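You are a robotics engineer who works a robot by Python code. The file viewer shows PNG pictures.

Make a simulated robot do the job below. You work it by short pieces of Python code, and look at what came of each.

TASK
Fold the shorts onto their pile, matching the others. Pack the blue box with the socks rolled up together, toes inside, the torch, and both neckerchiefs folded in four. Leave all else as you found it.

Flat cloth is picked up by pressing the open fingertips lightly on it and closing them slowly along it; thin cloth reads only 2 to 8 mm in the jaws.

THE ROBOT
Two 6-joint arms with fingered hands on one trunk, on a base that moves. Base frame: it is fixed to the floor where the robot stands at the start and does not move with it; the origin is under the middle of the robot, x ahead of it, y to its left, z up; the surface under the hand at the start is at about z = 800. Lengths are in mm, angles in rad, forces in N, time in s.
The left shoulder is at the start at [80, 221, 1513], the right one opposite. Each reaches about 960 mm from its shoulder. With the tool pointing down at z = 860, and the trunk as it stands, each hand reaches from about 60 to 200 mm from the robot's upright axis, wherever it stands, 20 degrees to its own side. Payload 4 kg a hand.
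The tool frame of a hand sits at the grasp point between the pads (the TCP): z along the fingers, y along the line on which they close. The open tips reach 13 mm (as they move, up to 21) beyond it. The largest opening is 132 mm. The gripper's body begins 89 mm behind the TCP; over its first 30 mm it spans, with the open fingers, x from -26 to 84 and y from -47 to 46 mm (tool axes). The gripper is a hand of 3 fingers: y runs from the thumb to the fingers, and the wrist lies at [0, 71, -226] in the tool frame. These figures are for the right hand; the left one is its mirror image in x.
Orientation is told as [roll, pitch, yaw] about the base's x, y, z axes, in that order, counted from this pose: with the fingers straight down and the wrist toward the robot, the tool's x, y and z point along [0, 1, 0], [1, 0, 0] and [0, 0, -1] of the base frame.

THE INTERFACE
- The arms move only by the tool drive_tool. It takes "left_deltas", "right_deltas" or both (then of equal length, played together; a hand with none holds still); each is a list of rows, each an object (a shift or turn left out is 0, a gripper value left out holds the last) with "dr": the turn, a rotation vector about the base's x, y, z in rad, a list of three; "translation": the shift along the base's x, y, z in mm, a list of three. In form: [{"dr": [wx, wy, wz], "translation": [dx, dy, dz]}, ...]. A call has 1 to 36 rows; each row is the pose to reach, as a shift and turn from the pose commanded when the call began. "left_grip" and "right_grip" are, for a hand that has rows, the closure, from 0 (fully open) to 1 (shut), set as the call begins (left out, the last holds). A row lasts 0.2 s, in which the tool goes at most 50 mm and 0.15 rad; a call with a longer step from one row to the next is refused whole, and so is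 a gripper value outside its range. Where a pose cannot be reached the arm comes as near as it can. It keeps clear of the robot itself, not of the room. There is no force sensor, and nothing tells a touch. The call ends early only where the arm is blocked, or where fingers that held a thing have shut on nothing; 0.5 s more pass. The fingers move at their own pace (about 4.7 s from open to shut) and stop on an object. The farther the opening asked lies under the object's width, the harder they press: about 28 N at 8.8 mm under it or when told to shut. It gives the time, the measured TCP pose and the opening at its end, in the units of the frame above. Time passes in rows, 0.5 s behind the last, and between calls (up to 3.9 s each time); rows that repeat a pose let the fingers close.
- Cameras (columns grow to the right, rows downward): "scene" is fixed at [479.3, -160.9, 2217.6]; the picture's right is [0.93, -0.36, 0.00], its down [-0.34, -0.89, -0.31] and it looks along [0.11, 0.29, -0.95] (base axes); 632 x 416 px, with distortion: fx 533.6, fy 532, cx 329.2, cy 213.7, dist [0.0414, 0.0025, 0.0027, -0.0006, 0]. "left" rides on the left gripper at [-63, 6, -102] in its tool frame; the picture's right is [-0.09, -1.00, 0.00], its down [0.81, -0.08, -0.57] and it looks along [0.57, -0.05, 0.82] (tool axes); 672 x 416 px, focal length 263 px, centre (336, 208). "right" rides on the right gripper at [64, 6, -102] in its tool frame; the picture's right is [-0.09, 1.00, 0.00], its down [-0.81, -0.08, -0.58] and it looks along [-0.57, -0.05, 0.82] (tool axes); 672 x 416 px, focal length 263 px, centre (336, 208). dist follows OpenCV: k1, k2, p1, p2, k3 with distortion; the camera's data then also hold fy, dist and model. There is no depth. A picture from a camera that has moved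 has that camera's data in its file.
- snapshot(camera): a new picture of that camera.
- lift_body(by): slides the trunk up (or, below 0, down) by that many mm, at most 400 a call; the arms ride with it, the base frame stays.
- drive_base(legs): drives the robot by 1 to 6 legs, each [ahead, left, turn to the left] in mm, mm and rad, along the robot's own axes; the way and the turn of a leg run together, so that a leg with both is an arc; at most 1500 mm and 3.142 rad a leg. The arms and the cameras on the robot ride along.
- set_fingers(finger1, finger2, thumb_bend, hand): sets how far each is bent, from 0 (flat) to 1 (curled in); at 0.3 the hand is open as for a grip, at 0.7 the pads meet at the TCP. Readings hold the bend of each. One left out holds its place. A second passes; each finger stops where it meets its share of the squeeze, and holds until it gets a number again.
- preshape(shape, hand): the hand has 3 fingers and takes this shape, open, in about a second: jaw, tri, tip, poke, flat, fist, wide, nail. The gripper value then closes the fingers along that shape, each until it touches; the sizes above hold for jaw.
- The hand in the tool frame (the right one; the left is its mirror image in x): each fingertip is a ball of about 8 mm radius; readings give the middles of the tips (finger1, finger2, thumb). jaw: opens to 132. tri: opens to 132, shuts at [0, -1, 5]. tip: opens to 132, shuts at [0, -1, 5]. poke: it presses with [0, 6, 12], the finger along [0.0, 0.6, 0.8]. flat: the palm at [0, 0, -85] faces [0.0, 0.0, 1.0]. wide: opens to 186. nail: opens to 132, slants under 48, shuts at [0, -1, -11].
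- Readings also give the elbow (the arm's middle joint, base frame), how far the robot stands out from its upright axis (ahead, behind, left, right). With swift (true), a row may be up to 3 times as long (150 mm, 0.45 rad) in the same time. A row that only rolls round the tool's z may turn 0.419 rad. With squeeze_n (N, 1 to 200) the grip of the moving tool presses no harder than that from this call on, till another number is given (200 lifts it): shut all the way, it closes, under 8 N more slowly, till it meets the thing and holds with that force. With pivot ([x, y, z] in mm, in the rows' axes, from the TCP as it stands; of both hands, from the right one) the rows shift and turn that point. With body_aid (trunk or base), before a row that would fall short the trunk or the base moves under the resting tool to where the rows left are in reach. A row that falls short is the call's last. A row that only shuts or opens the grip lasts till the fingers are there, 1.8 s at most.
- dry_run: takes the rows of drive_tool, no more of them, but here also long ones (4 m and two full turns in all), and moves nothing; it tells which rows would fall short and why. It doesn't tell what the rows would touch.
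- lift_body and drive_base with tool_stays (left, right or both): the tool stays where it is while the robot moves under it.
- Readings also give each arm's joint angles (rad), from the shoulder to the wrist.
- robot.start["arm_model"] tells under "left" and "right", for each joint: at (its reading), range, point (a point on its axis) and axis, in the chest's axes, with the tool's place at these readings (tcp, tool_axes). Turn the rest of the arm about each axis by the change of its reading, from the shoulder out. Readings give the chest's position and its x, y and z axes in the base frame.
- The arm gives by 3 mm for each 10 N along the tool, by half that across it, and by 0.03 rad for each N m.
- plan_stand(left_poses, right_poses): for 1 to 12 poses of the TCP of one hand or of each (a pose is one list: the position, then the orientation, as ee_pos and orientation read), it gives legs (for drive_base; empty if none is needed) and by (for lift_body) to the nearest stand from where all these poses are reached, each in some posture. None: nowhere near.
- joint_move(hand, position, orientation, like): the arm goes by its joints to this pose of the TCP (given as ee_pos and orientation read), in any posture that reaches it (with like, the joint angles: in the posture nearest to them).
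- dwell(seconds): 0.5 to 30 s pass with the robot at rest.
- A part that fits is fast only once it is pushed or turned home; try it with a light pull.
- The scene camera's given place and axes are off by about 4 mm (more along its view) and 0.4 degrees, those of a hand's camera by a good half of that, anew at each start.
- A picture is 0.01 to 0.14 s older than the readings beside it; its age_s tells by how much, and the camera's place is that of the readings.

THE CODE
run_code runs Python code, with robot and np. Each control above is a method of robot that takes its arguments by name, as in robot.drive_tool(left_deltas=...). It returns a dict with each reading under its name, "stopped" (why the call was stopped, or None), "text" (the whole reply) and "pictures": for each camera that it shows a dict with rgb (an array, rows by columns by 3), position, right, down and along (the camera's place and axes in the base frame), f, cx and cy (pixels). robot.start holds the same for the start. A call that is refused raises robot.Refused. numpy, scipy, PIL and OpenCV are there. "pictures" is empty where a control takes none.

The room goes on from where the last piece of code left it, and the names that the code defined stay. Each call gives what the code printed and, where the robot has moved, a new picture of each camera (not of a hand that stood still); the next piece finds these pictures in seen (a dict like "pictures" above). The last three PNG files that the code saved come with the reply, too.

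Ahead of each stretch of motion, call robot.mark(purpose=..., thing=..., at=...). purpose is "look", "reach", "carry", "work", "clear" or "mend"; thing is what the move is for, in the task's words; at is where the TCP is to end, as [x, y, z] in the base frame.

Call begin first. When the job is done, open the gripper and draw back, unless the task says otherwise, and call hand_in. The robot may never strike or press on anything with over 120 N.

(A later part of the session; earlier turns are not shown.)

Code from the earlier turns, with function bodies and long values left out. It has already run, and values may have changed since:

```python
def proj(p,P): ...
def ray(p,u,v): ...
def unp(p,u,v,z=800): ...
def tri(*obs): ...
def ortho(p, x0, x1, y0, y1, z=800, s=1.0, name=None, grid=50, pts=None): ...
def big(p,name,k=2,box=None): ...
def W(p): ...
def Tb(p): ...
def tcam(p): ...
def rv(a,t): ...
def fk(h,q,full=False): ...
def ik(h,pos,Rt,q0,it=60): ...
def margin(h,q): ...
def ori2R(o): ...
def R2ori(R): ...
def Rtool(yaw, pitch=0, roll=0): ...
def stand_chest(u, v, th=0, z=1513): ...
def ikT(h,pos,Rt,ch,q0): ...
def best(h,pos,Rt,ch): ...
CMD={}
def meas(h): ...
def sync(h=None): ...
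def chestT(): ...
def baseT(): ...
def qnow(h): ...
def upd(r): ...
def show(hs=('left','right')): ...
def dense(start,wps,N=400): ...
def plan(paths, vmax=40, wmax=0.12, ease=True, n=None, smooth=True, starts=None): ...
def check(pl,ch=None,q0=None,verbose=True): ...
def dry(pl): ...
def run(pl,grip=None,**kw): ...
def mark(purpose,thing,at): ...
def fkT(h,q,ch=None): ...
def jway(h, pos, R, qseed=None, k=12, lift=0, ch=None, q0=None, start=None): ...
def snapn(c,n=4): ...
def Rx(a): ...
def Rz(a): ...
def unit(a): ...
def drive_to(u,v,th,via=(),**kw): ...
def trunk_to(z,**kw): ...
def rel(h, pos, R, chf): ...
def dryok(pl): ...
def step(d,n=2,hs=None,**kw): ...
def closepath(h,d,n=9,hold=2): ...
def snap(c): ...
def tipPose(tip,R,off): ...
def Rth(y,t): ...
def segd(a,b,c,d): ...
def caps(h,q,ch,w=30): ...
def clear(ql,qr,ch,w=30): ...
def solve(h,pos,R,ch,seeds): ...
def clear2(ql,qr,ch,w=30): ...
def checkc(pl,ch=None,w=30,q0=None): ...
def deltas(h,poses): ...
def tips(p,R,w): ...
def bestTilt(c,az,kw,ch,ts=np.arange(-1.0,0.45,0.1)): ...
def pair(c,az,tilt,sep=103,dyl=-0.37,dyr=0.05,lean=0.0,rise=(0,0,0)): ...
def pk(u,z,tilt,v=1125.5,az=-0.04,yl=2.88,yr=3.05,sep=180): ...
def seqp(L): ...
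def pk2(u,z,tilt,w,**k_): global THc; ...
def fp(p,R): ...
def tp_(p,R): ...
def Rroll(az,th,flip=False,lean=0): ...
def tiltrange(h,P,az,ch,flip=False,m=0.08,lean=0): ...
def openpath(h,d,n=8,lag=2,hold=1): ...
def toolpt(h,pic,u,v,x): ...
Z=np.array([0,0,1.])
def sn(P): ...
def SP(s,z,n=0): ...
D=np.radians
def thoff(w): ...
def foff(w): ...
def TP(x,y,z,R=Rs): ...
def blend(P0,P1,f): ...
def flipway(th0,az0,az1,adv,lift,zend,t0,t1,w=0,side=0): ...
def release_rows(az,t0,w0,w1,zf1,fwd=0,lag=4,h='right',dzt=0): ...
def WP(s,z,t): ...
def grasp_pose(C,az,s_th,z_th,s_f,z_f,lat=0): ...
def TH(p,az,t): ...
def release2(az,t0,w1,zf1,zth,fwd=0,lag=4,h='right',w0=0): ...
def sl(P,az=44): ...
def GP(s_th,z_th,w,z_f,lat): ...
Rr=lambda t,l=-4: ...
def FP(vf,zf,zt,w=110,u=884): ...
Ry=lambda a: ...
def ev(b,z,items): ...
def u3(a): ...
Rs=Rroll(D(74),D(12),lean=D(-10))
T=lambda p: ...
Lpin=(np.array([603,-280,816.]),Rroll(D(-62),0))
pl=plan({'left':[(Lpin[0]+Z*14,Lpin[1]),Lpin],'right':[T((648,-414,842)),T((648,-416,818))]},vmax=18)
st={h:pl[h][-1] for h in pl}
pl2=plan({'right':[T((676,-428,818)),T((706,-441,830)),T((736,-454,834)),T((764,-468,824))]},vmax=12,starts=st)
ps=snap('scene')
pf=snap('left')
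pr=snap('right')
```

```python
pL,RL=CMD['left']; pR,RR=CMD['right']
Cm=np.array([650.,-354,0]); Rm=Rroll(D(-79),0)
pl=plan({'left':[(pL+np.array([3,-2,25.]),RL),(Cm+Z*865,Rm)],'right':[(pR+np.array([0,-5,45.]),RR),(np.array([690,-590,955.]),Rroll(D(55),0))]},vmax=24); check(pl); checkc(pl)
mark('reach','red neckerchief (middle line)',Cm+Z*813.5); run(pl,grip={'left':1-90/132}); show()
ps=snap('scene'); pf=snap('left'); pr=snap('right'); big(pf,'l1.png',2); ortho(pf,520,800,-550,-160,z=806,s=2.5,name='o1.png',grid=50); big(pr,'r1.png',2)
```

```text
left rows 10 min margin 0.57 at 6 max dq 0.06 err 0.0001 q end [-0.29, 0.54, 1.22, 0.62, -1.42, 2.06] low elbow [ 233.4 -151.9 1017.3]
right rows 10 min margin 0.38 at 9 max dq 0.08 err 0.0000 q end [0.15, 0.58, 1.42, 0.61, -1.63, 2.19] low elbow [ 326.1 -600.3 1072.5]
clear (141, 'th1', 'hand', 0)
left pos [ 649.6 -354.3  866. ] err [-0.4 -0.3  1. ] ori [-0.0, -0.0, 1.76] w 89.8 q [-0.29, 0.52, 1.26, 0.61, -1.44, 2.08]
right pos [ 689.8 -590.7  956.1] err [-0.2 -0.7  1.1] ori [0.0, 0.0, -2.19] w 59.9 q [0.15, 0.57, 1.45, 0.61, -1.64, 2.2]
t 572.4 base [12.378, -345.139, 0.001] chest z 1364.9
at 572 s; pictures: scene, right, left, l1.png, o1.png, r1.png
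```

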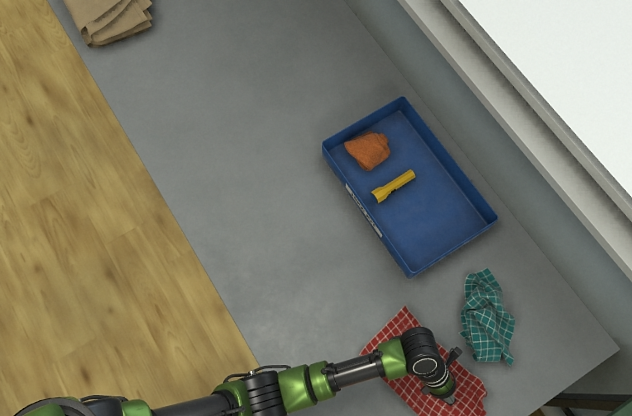

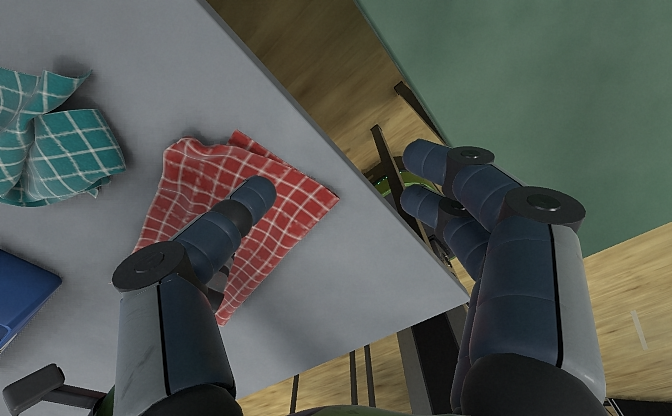

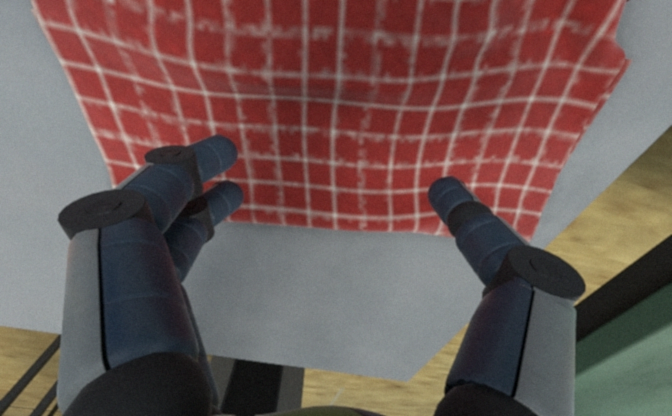

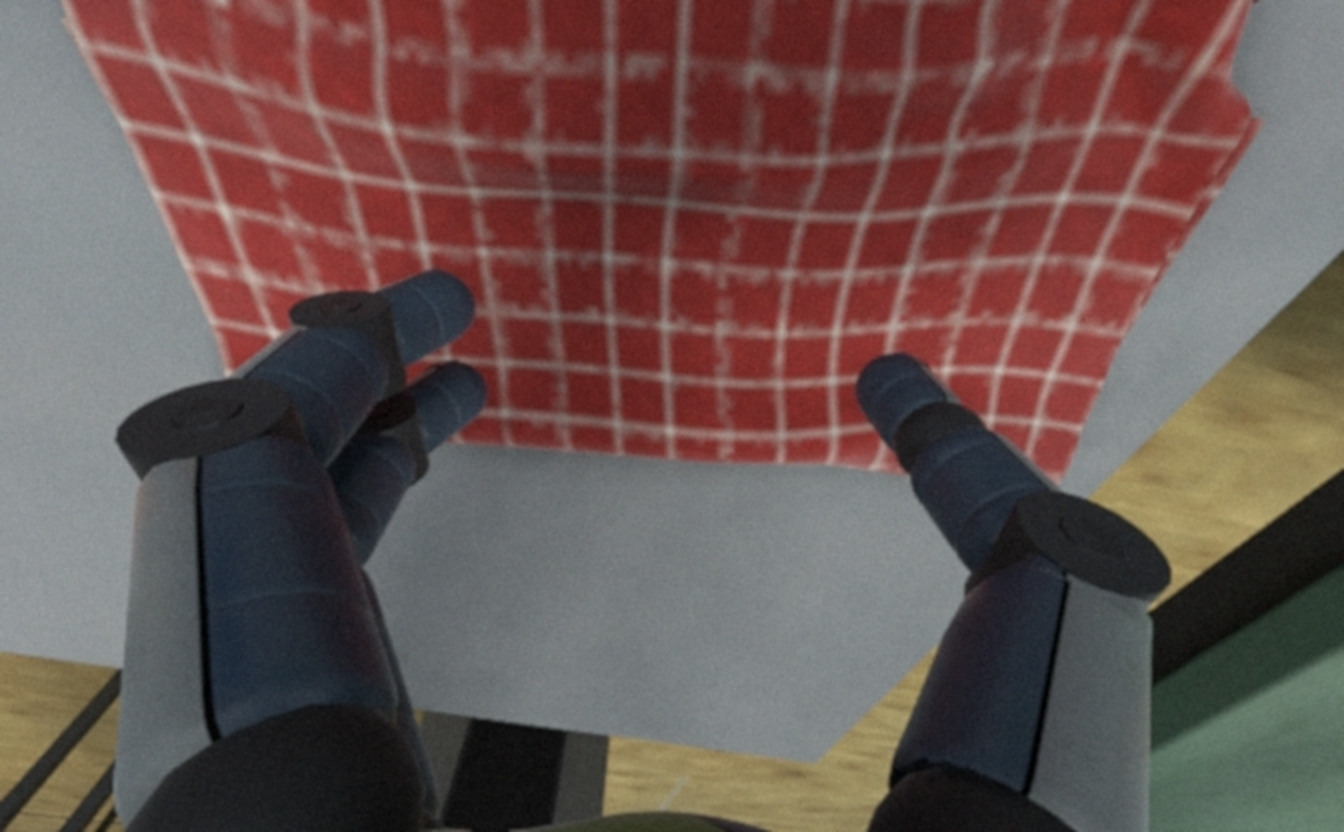

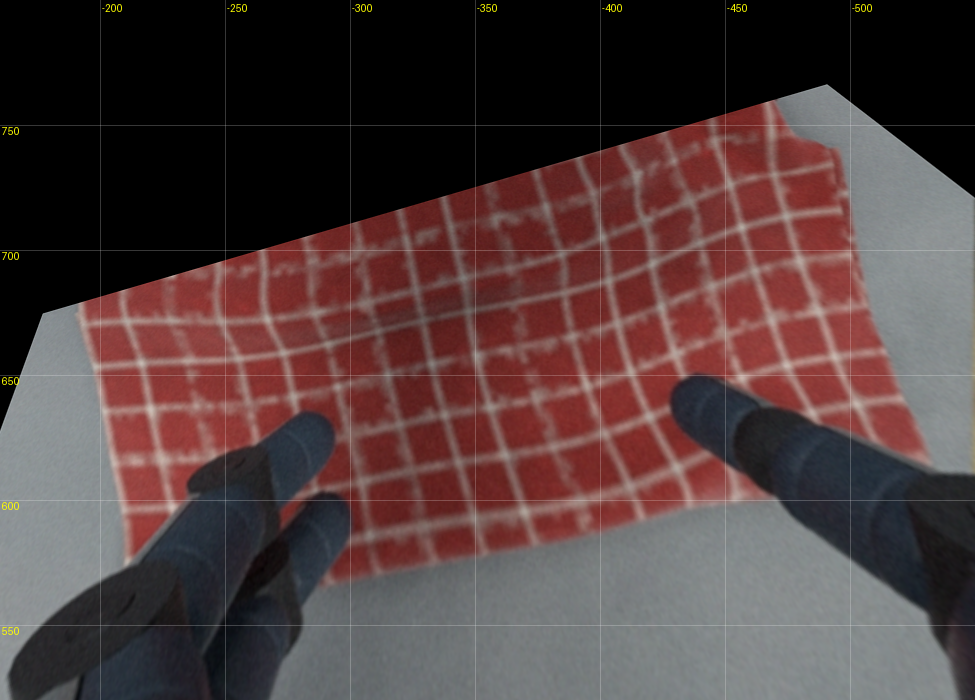

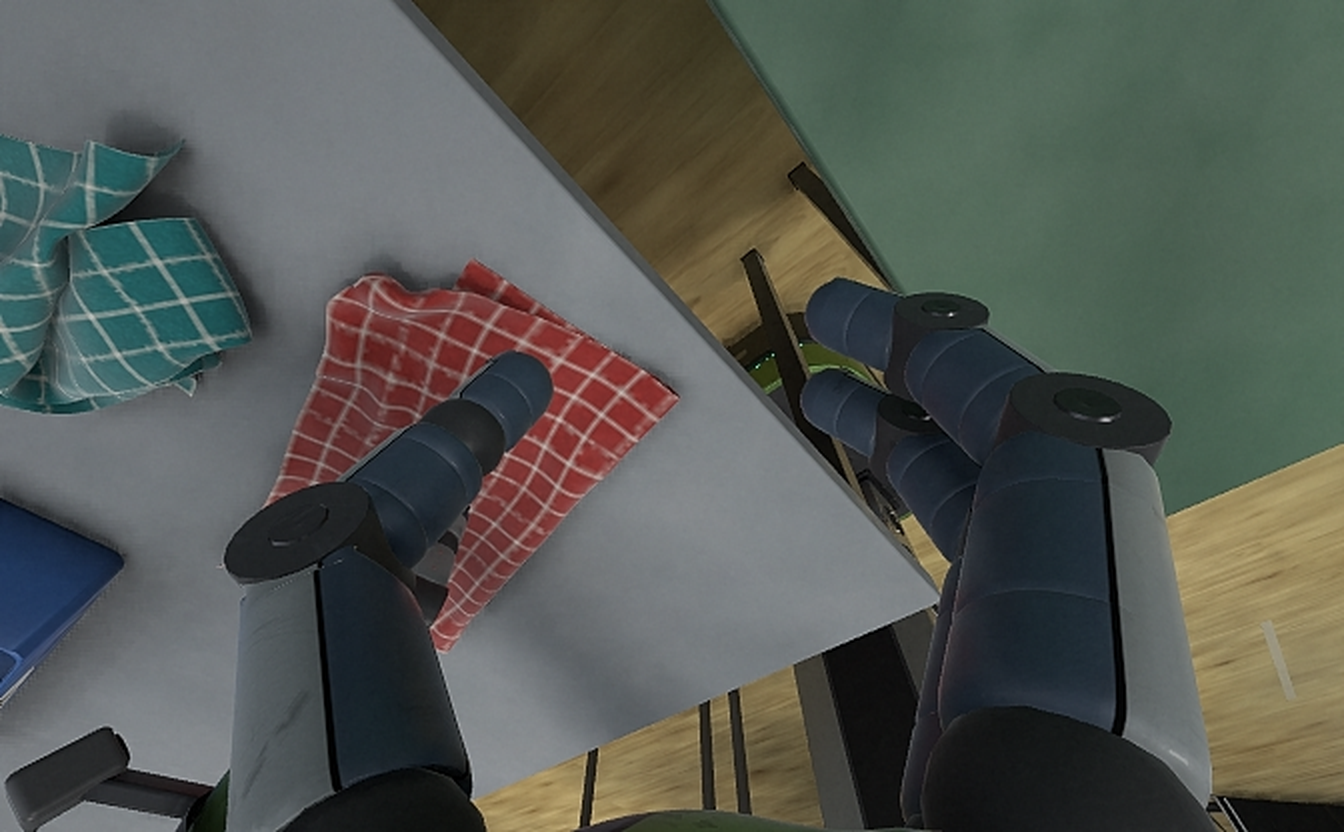

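```python
Cm=np.array([651.,-353.5,0]); Rm=Rroll(D(-77),0); G=Cm+Z*813.3
pl=plan({'left':[(G+Z*8,Rm)]},vmax=20); pl['left']+=[(G+Z*3,Rm),(G,Rm)]
run(pl); show()
run({'left':[(G,Rm)]*8+[(G+Z*0.3*i,Rm) for i in range(1,4)]},grip={'left':1}); show()
pf=snap('left'); pr=snap('right'); big(pf,'l1.png',2); big(pr,'r1.png',2)
```

```text
left pos [ 650.8 -353.7  814.9] err [-0.2 -0.2  1.6] ori [0.0, -0.0, 1.8] w 89.8 q [-0.29, 0.52, 1.12, 0.62, -1.3, 2.02]
right pos [ 689.9 -590.8  955.9] err [-0.1 -0.8  0.9] ori [0.0, 0.0, -2.19] w 59.9 q [0.15, 0.57, 1.45, 0.61, -1.64, 2.2]
t 573.8 base [12.378, -345.139, 0.001] chest z 1364.9
left pos [ 651.1 -353.6  816.2] err [ 0.1 -0.1  2. ] ori [-0.0, -0.0, 1.8] w 0.0 q [-0.29, 0.52, 1.12, 0.62, -1.3, 2.02]
right pos [ 689.8 -590.8  956. ] err [-0.2 -0.8  1. ] ori [0.0, 0.0, -2.19] w 59.9 q [0.15, 0.57, 1.45, 0.61, -1.64, 2.2]
t 580.2 base [12.378, -345.139, 0.001] chest z 1364.9
at 580 s; pictures: scene, left, l1.png, r1.png
```

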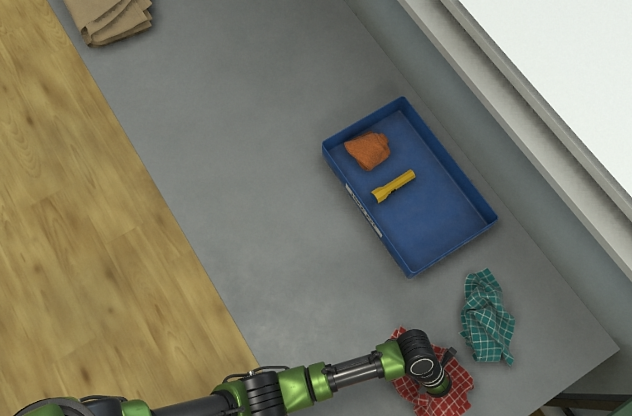

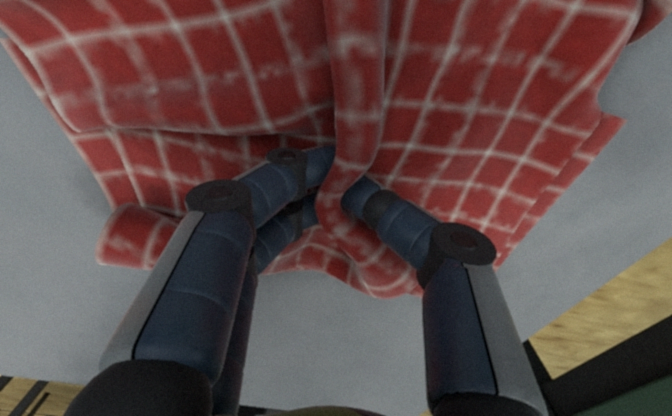

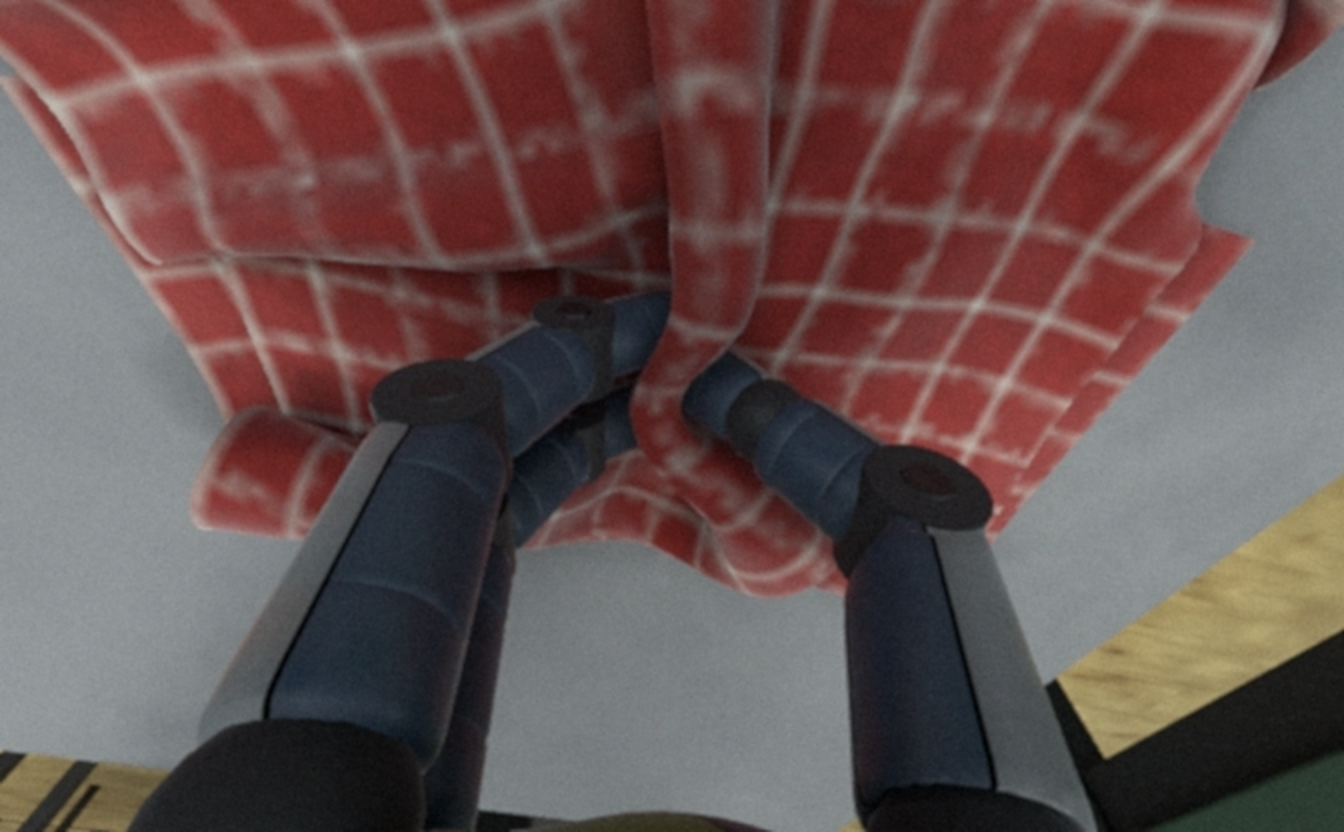

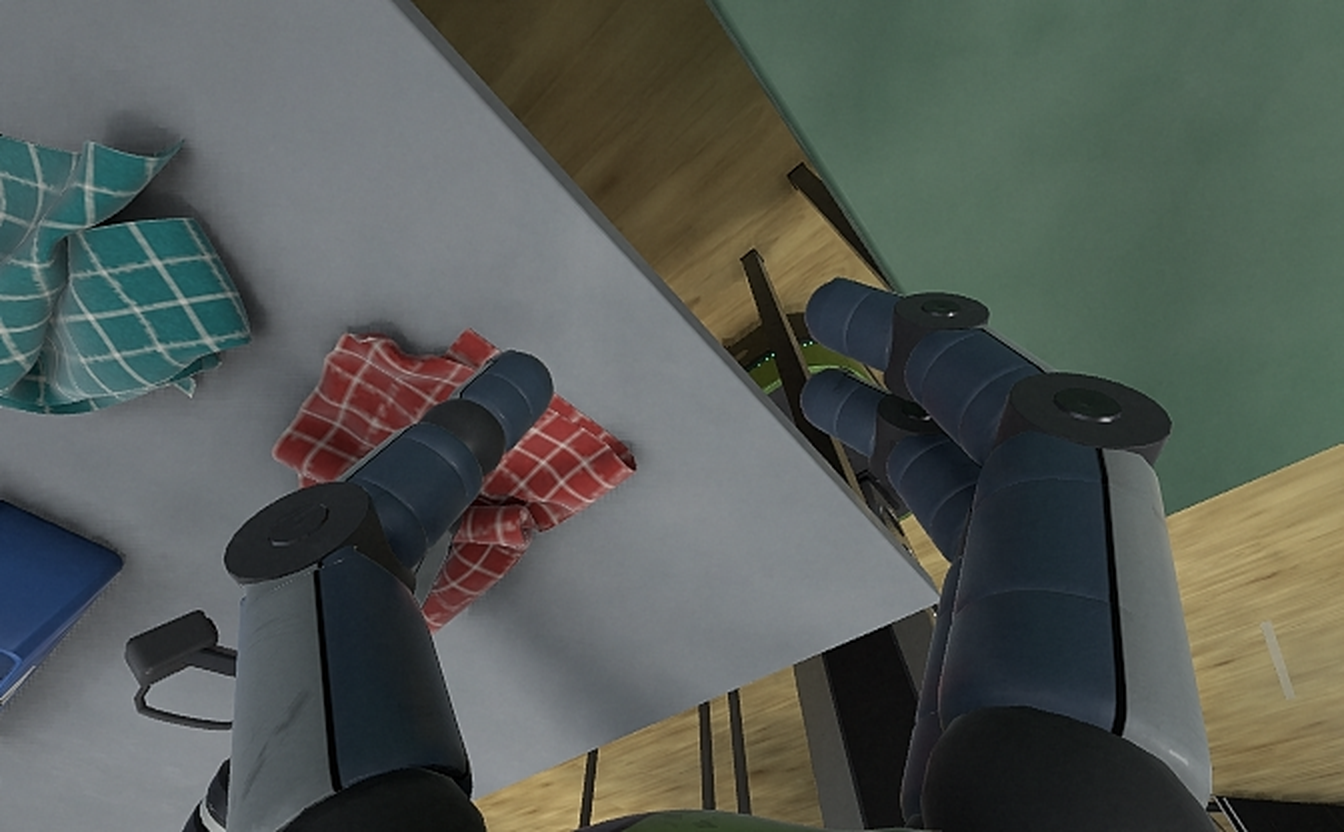

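```python
p,R=CMD['left']
pl=plan({'left':[(p+np.array([0,0,90.]),R),(p+np.array([10,15,195.]),Rroll(D(-86),0,lean=D(3)))]},vmax=16); check(pl); checkc(pl)
mark('work','red neckerchief (second fold)',pl['left'][-1][0]); run(pl); show()
ps=snap('scene'); pf=snap('left'); pr=snap('right'); big(pf,'l1.png',2); big(pr,'r1.png',2); big(ps,'s1.png',5,(370,290,520,416))
```

```text
left rows 14 min margin 0.25 at 13 max dq 0.04 err 0.0001 q end [-0.25, 0.66, 1.45, 0.65, -1.76, 2.12] low elbow [ 305.  -187.6 1061.6]
clear (132, 'th1', 'th1', 8)
left pos [ 660.4 -338.6 1010.2] err [-0.6 -0.1  1. ] ori [-0.05, -0.0, 1.64] w 0.0 q [-0.26, 0.65, 1.48, 0.65, -1.77, 2.14]
right pos [ 690.  -590.9  955.9] err [-0.  -0.9  0.9] ori [0.0, 0.0, -2.19] w 59.9 q [0.15, 0.57, 1.45, 0.61, -1.64, 2.2]
t 583.6 base [12.378, -345.139, 0.001] chest z 1364.9
at 584 s; pictures: scene, left, l1.png, r1.png, s1.png
```

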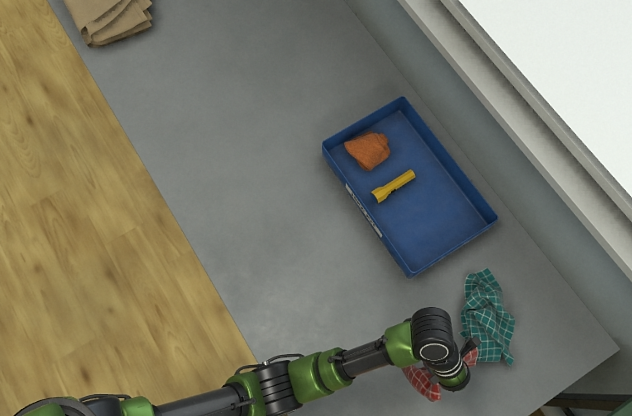

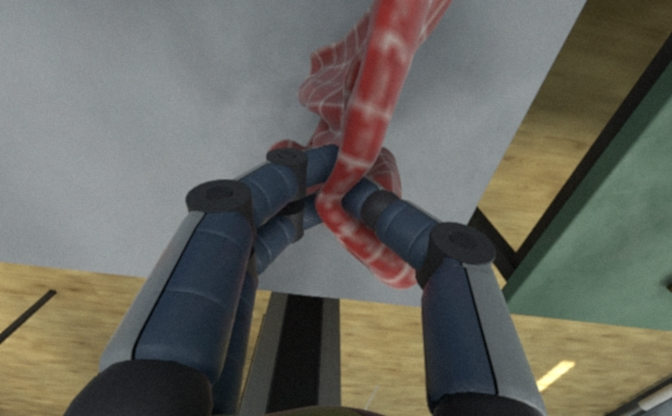

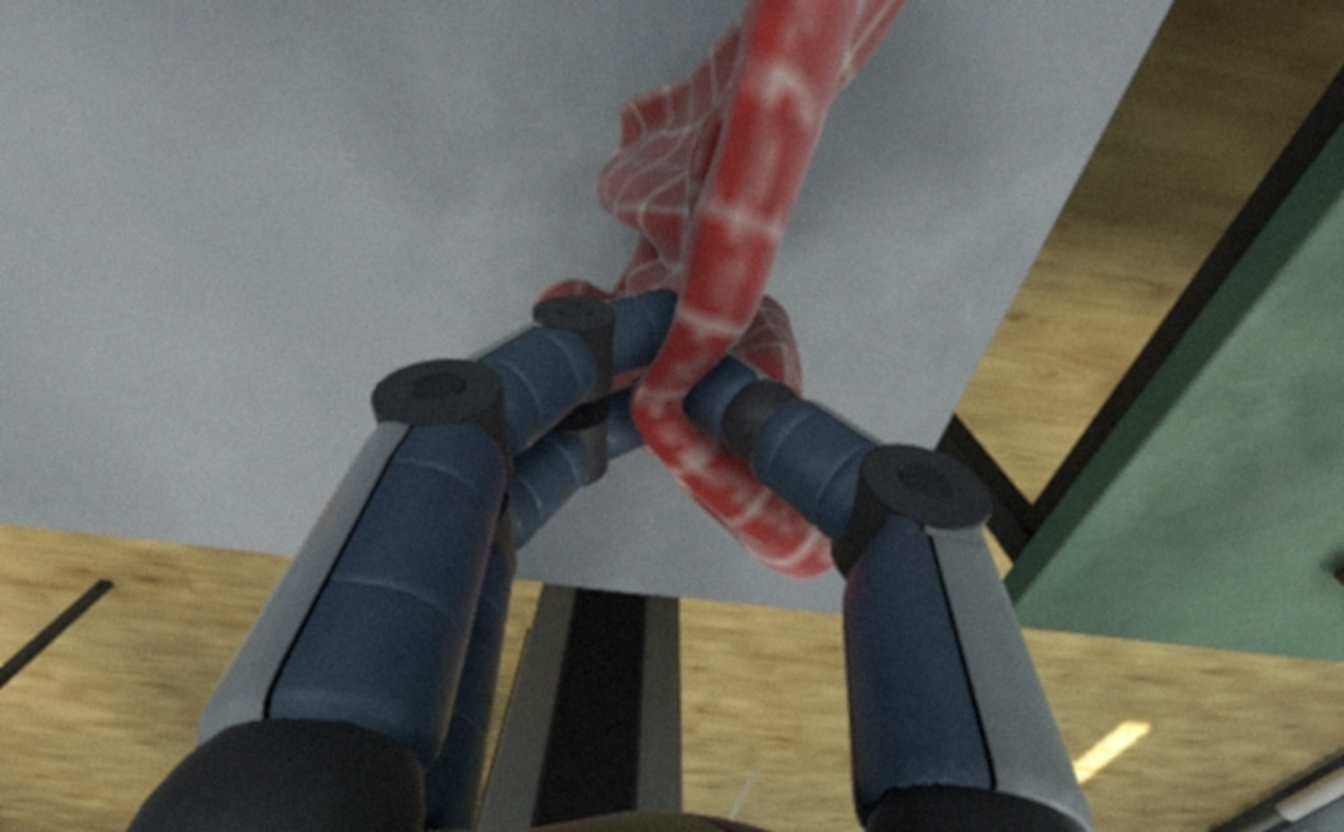

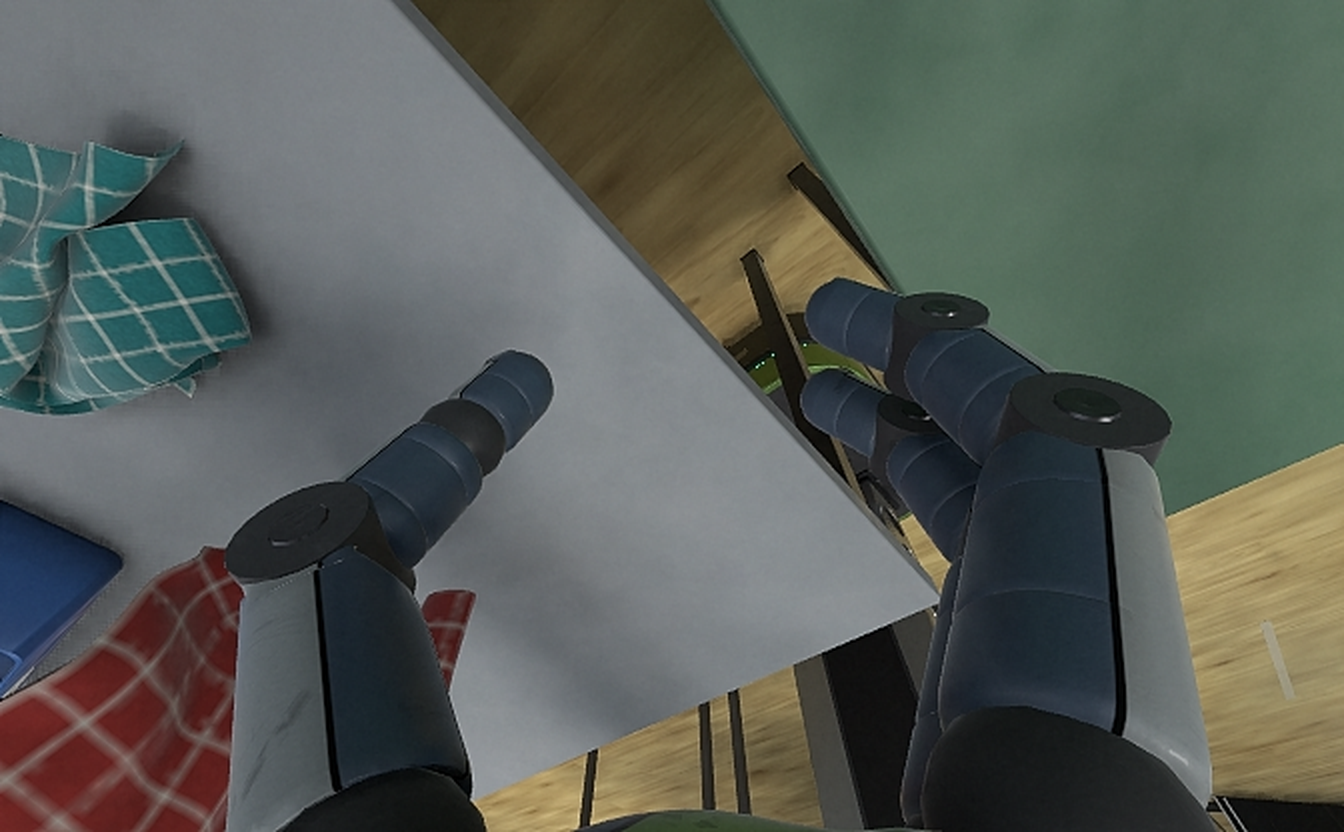

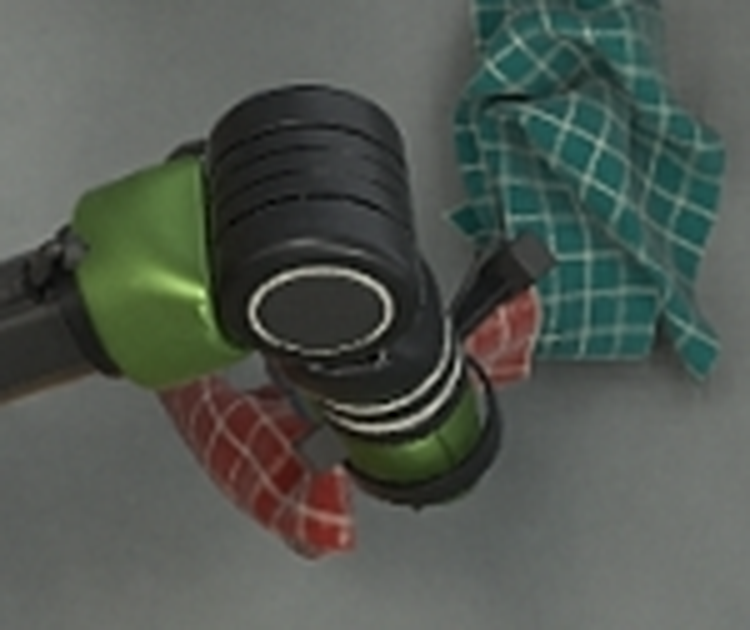

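```python
for z in (1365,):
  for l in (0,5):
    print(l,ev((200,-125,0),z,[('left',(866,70,1030),Rroll(D(-90),0,lean=D(l))),('left',(866,70,935),Rroll(D(-90),D(12),lean=D(l))),('left',(866,-25,828),Rroll(D(-90),D(30),lean=D(l))),('left',(866,-50,826),Rroll(D(-90),D(5),lean=D(l))),('left',(866,-50,940),Rroll(D(-90),D(5),lean=D(l)))]))
chf=stand_chest(200,-125,0,1365)
pre=rel('left',np.array([866,68,1035.]),Rroll(D(-90),0,lean=D(4)),chf); print(pre[0])
pl=plan({'left':[pre]},vmax=25); check(pl)
mark('carry','red neckerchief',[866,-25,828]); run(pl)
drive_to(200,-125,0,via=[(30,-150,0)]); ps=snap('scene'); sync(); show()
pf=snap('left'); pr=snap('right'); big(pf,'l1.png',2); big(pr,'r1.png',2); big(ps,'s1.png',4,(330,100,530,290))
```

```text
0 [-0.03, 0.12, 0.49, 0.5, 0.24]
5 [0.01, 0.15, 0.5, 0.53, 0.28]
[ 674.4 -153.6 1035.3]
left rows 10 min margin -0.01 at 9 max dq 0.04 err 0.0000 q end [0.07, 0.68, 1.49, 0.8, -2.01, 1.89] low elbow [ 345.4 -158.  1088.8]
left pos [ 856.4   64.4 1036.4] err [0. 0. 0.] ori [-0.08, 0.0, 1.57] w 0.0 q [0.07, 0.67, 1.52, 0.8, -2.02, 1.9]
right pos [ 870.  -371.8  956.8] err [0. 0. 0.] ori [0.0, 0.0, -2.19] w 59.9 q [0.15, 0.56, 1.46, 0.61, -1.64, 2.2]
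t 589.4 base [194.202, -125.177, 0.0] chest z 1364.9
at 589 s; pictures: scene, right, left, l1.png, r1.png, s1.png
```

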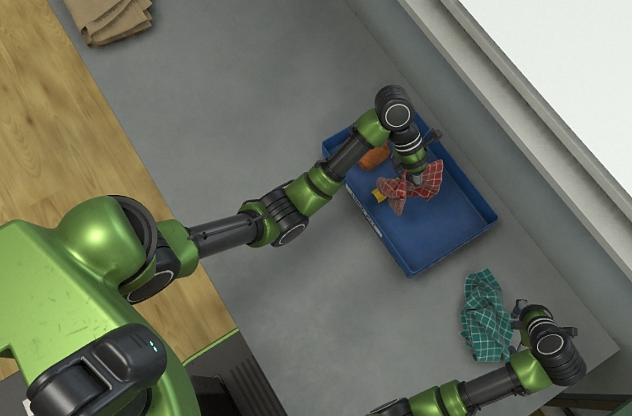

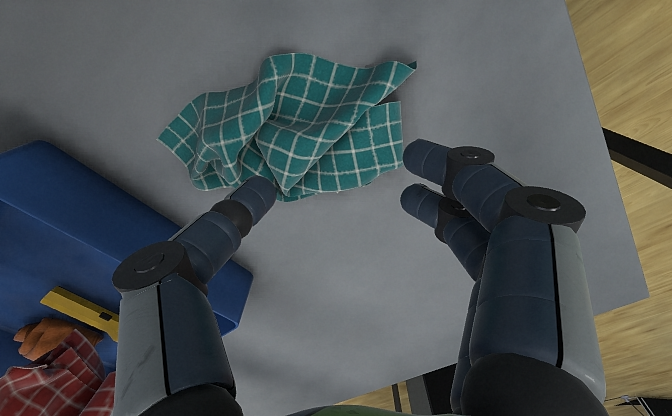

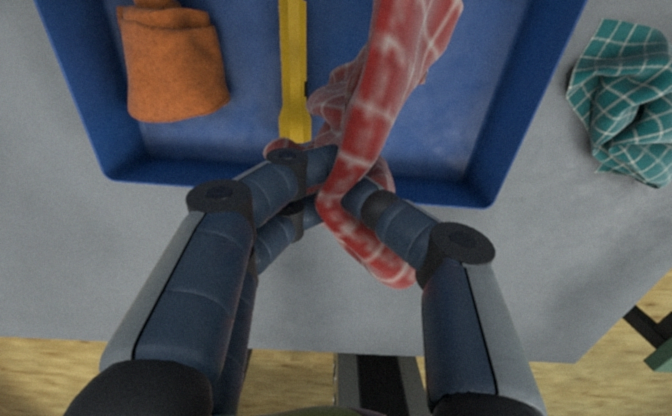

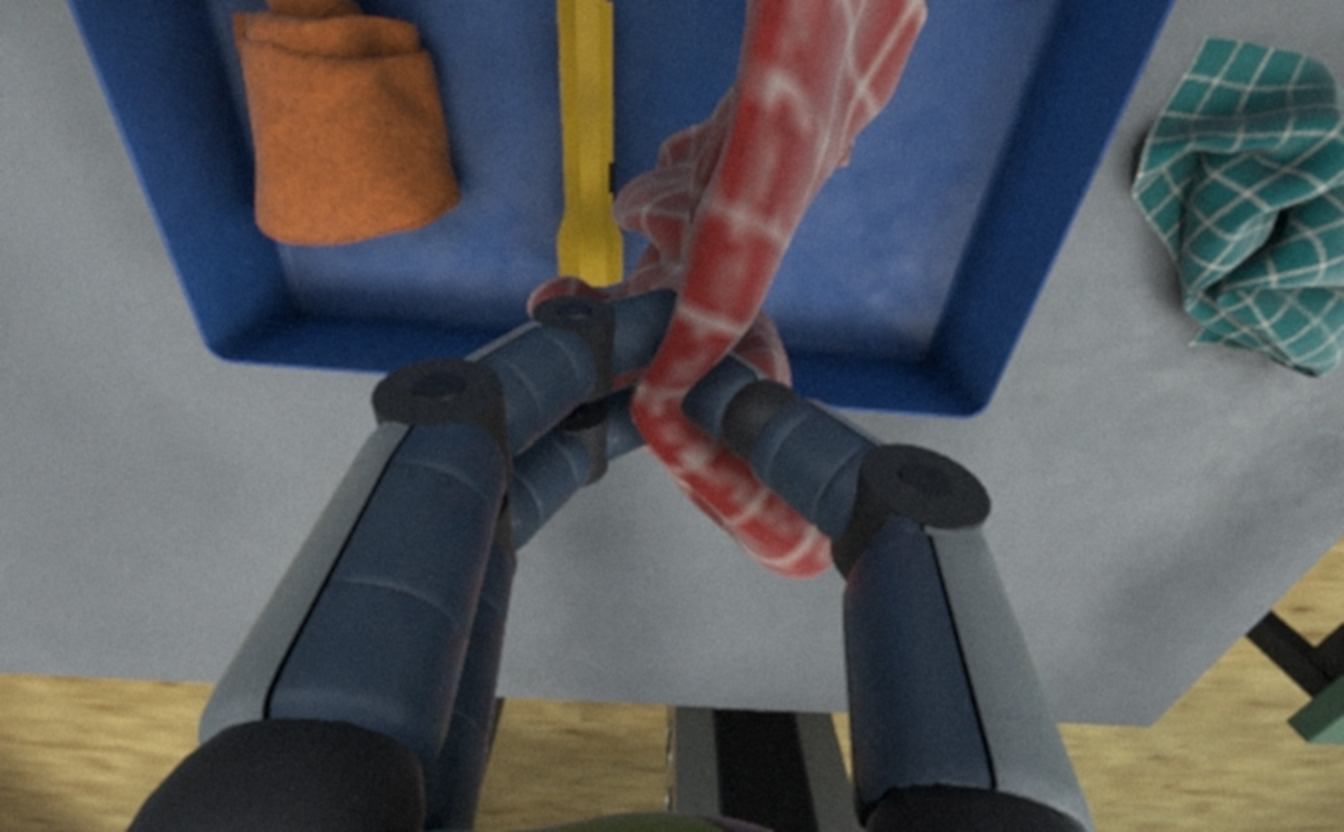

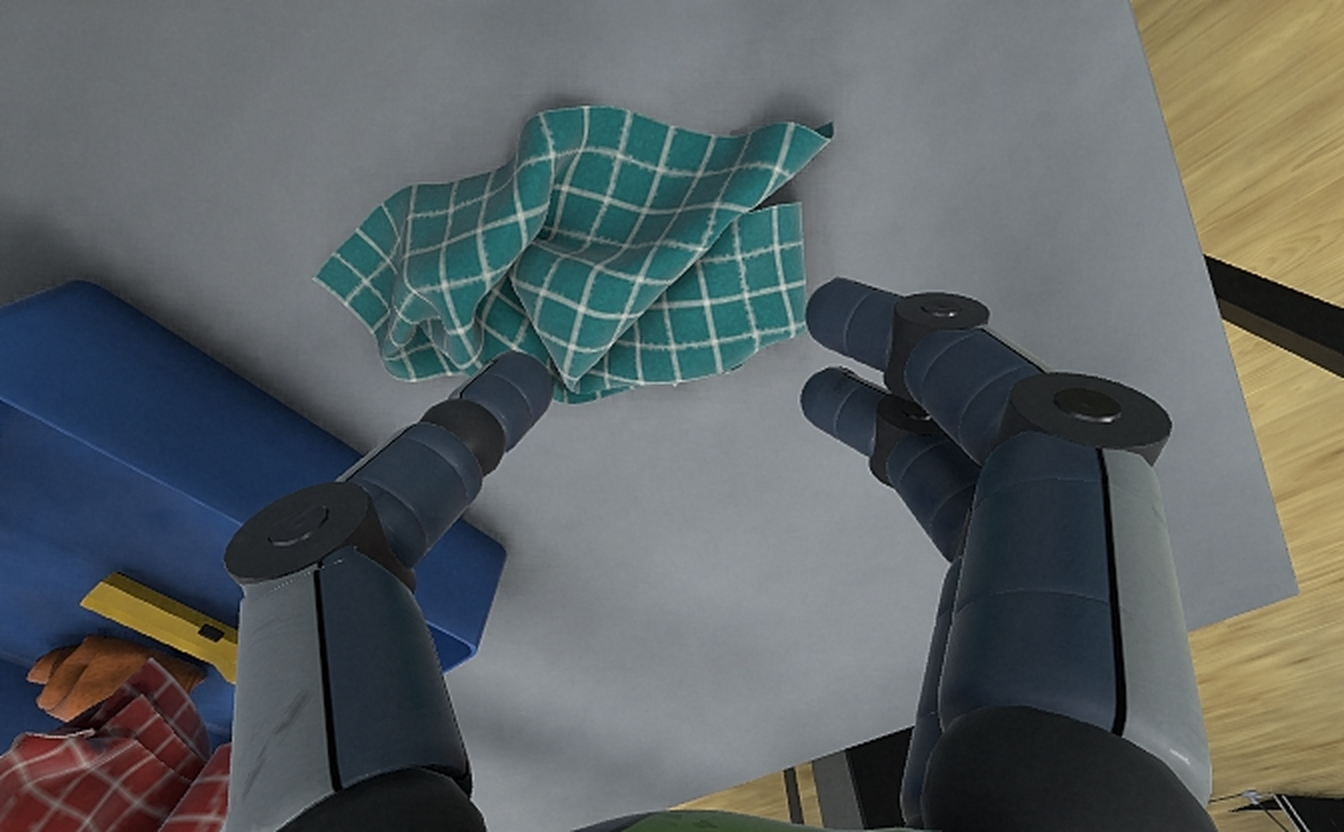

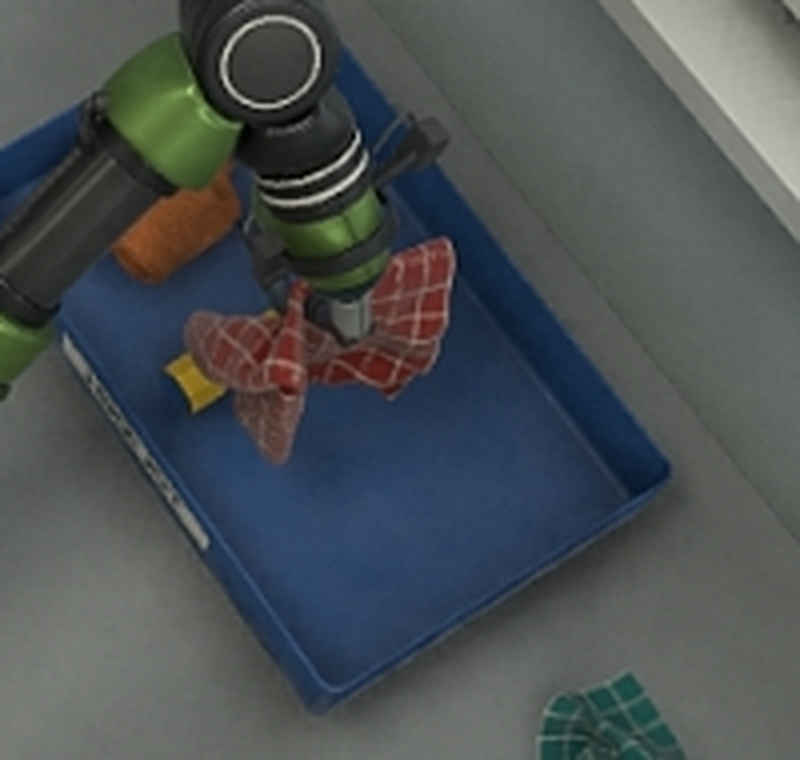

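```python
RB=lambda t,l: Rroll(D(-90),D(t),lean=D(l))
wp=[(np.array([880,140,1020.]),RB(6,12)),(np.array([884,168,985.]),RB(14,12)),(np.array([884,158,945.]),RB(20,11)),(np.array([884,118,912.]),RB(25,9)),(np.array([884,68,884.]),RB(28,7)),(np.array([884,20,857.]),RB(28,5))]
pl=plan({'left':wp},vmax=17); check(pl); checkc(pl); print(dryok(pl))
pl2=plan({'left':[(np.array([884,-30,830.]),RB(28,4))]},vmax=12,starts={'left':wp[-1]}); check(pl2)
```

```text
left rows 22 min margin -0.00 at 0 max dq 0.06 err 0.0000 q end [-0.19, 0.66, 1.01, 0.19, -1.56, 1.73] low elbow [ 511.6   94.6 1074.3]
clear (235, 'hand', 'th1', 21)
True
left rows 7 min margin 0.45 at 0 max dq 0.61 err 0.0000 q end [-0.27, 0.73, 0.81, 0.19, -1.43, 1.79] low elbow [ 527.6   42.1 1093.1]
at 591 s; pictures: scene
```

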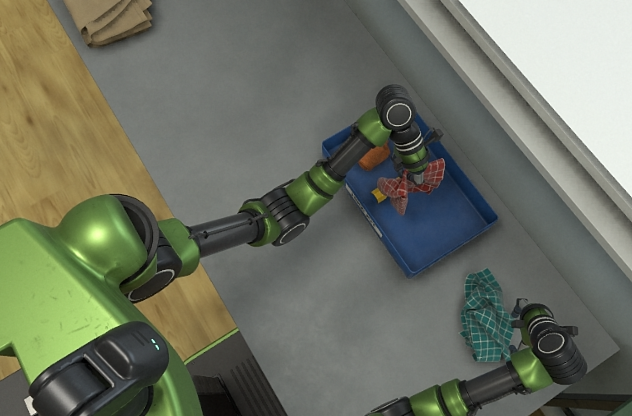

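```python
run(pl); show()
ps=snap('scene'); pf=snap('left'); big(pf,'l1.png',2); ortho(ps,750,1060,-150,320,z=815,s=2.2,name='o1.png',grid=50)
```

```text
left pos [886.7  20.3 854.9] err [ 2.7  0.3 -2.1] ori [-0.09, -0.49, 1.56] w 0.0 q [-0.2, 0.64, 1.04, 0.19, -1.58, 1.73]
right pos [ 872.8 -371.6  955.4] err [ 2.8  0.2 -1.4] ori [0.0, -0.0, -2.19] w 59.9 q [0.15, 0.56, 1.46, 0.61, -1.64, 2.2]
t 595.9 base [194.634, -125.061, 0.0] chest z 1364.9
at 596 s; pictures: scene, left, l1.png, o1.png
```

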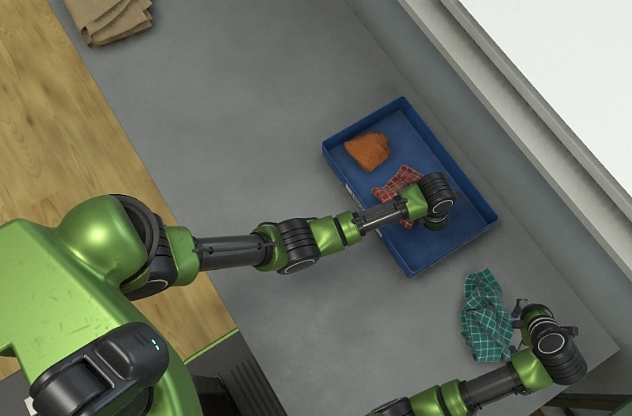

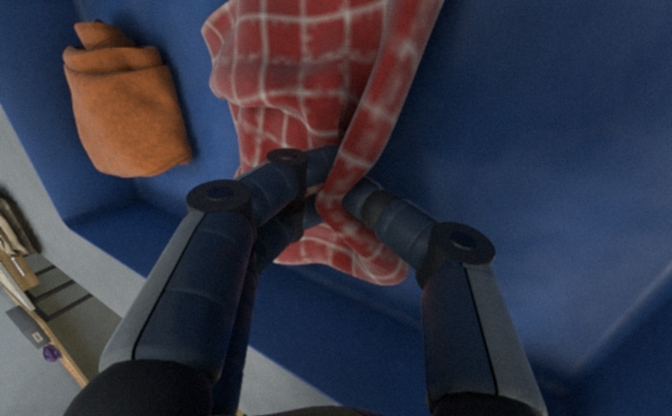

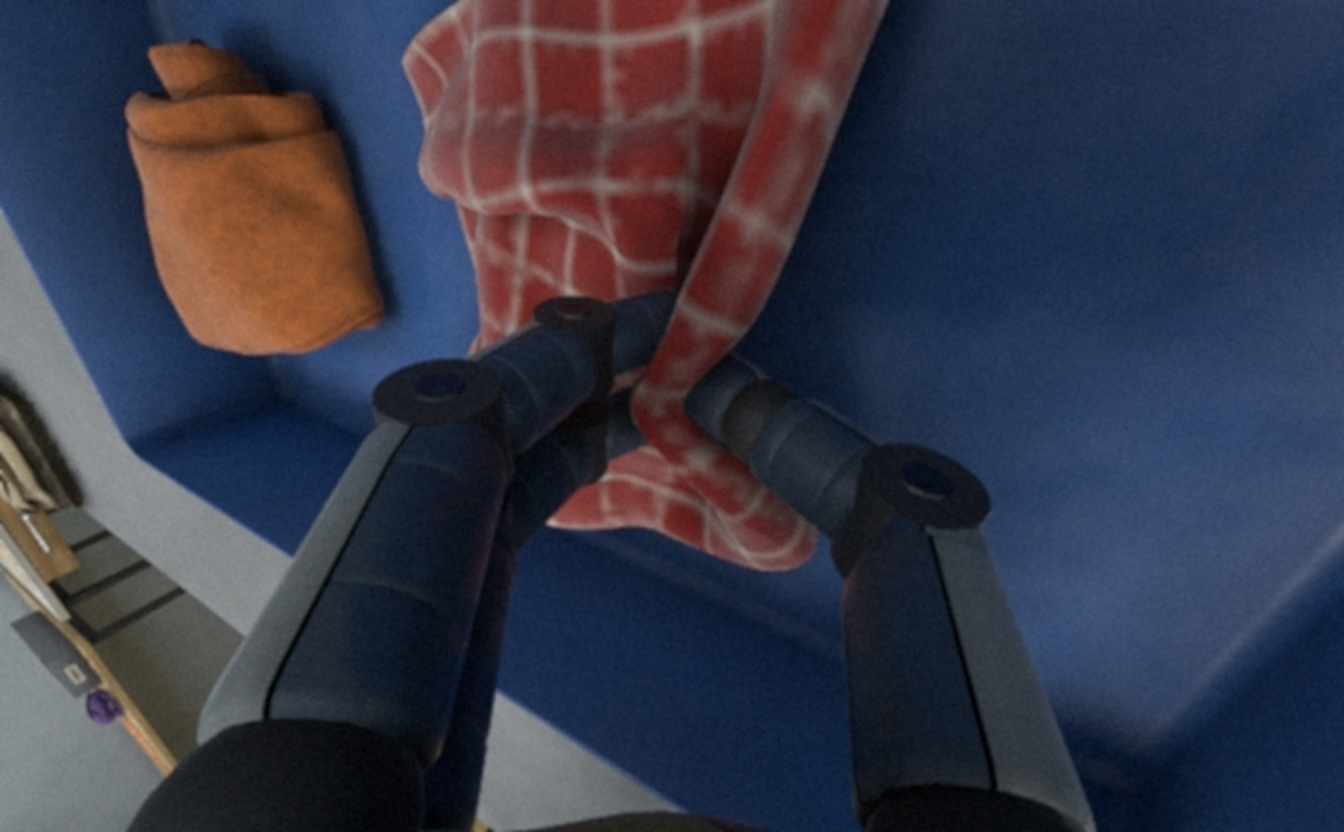

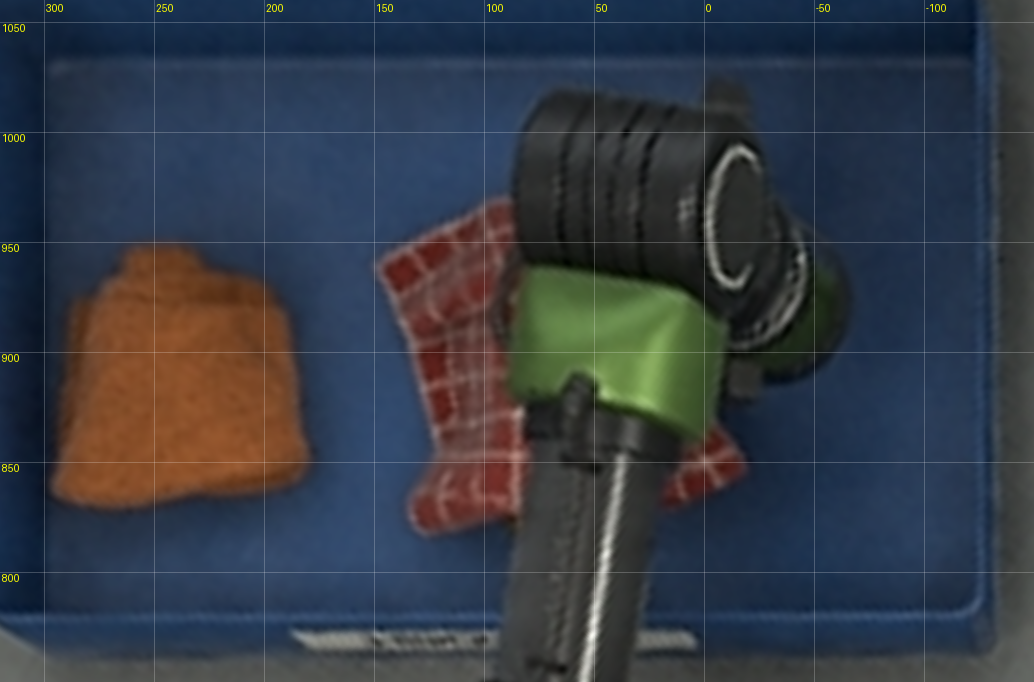

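```python
print(np.round(unp(pf,1340/2,540/2,805)),np.round(unp(pf,1150/2,745/2,805)),np.round(unp(pf,600/2,535/2,805)))
# thumb knuckle from an older picture: disc centre in tool frame
for w_,px in ((0,(925,485)),):
    o,dv=pf['position'],ray(pf,px[0]/2,px[1]/2)
    p,R=meas('left')
    dv=dv[1] if isinstance(dv,tuple) else dv
    oo=R.T@(np.array(o)-p); dd=R.T@dv
    for xx in (-8,-12):
        t=(xx-oo[0])/dd[0]; print(np.round(oo+t*dd))
```

```text
[ 873. -122.  805.] [ 793. -123.  805.] [777.  71. 805.]
[ -8. -42. -37.]
[-12. -39. -42.]
at 596 s; pictures: none, as the robot has not moved
```

```python
P1=(np.array([886,-34,828.]),RB(23,3))
pl=plan({'left':[(np.array([885,-12,840.]),RB(27,4)),P1]},vmax=11); check(pl); run(pl)
f0=P1[0]+P1[1]@foff(0); rows=[]; n=9; lag=4
for i in range(lag+n+1):
    f=np.clip((i+1-lag)/n,0,1); w=52*f
    t=23+(-6-23)*np.clip((i+1-lag+1)/(n+1),0,1)
    rows.append(tipPose(f0+np.array([0,1*f,-2*f]),RB(t,3),foff(w)))
check({'left':rows}); print([np.round(x) for x in tips(*rows[-1],52)])
mark('clear','red neckerchief',rows[-1][0]); run({'left':rows},grip={'left':1-52/132}); show()
ps=snap('scene'); pf=snap('left'); big(pf,'l1.png',2); ortho(ps,750,1060,-150,320,z=815,s=2.2,name='o1.png',grid=50)
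```

```text
left rows 8 min margin 0.44 at 0 max dq 0.03 err 0.0002 q end [-0.25, 0.72, 0.82, 0.28, -1.44, 1.77] low elbow [ 527.7   42.9 1090.2]
left rows 14 min margin 0.56 at 12 max dq 0.05 err 0.0000 q end [-0.09, 0.66, 0.89, 0.8, -1.45, 1.59] low elbow [ 534.4   69.5 1092.7]
[array([874., -24., 823.]), array([898., -24., 825.]), array([886., -92., 832.])]
left pos [887.5 -55.9 831.1] err [ 1.5  0.9 -1.7] ori [-0.05, 0.1, 1.57] w 52.1 q [-0.1, 0.65, 0.92, 0.79, -1.46, 1.6]
right pos [ 872.8 -371.5  955.5] err [ 2.8  0.3 -1.3] ori [0.0, -0.0, -2.19] w 59.9 q [0.15, 0.56, 1.46, 0.61, -1.64, 2.2]
t 602.6 base [194.634, -125.061, 0.0] chest z 1364.9
at 603 s; pictures: scene, left, l1.png, o1.png
```

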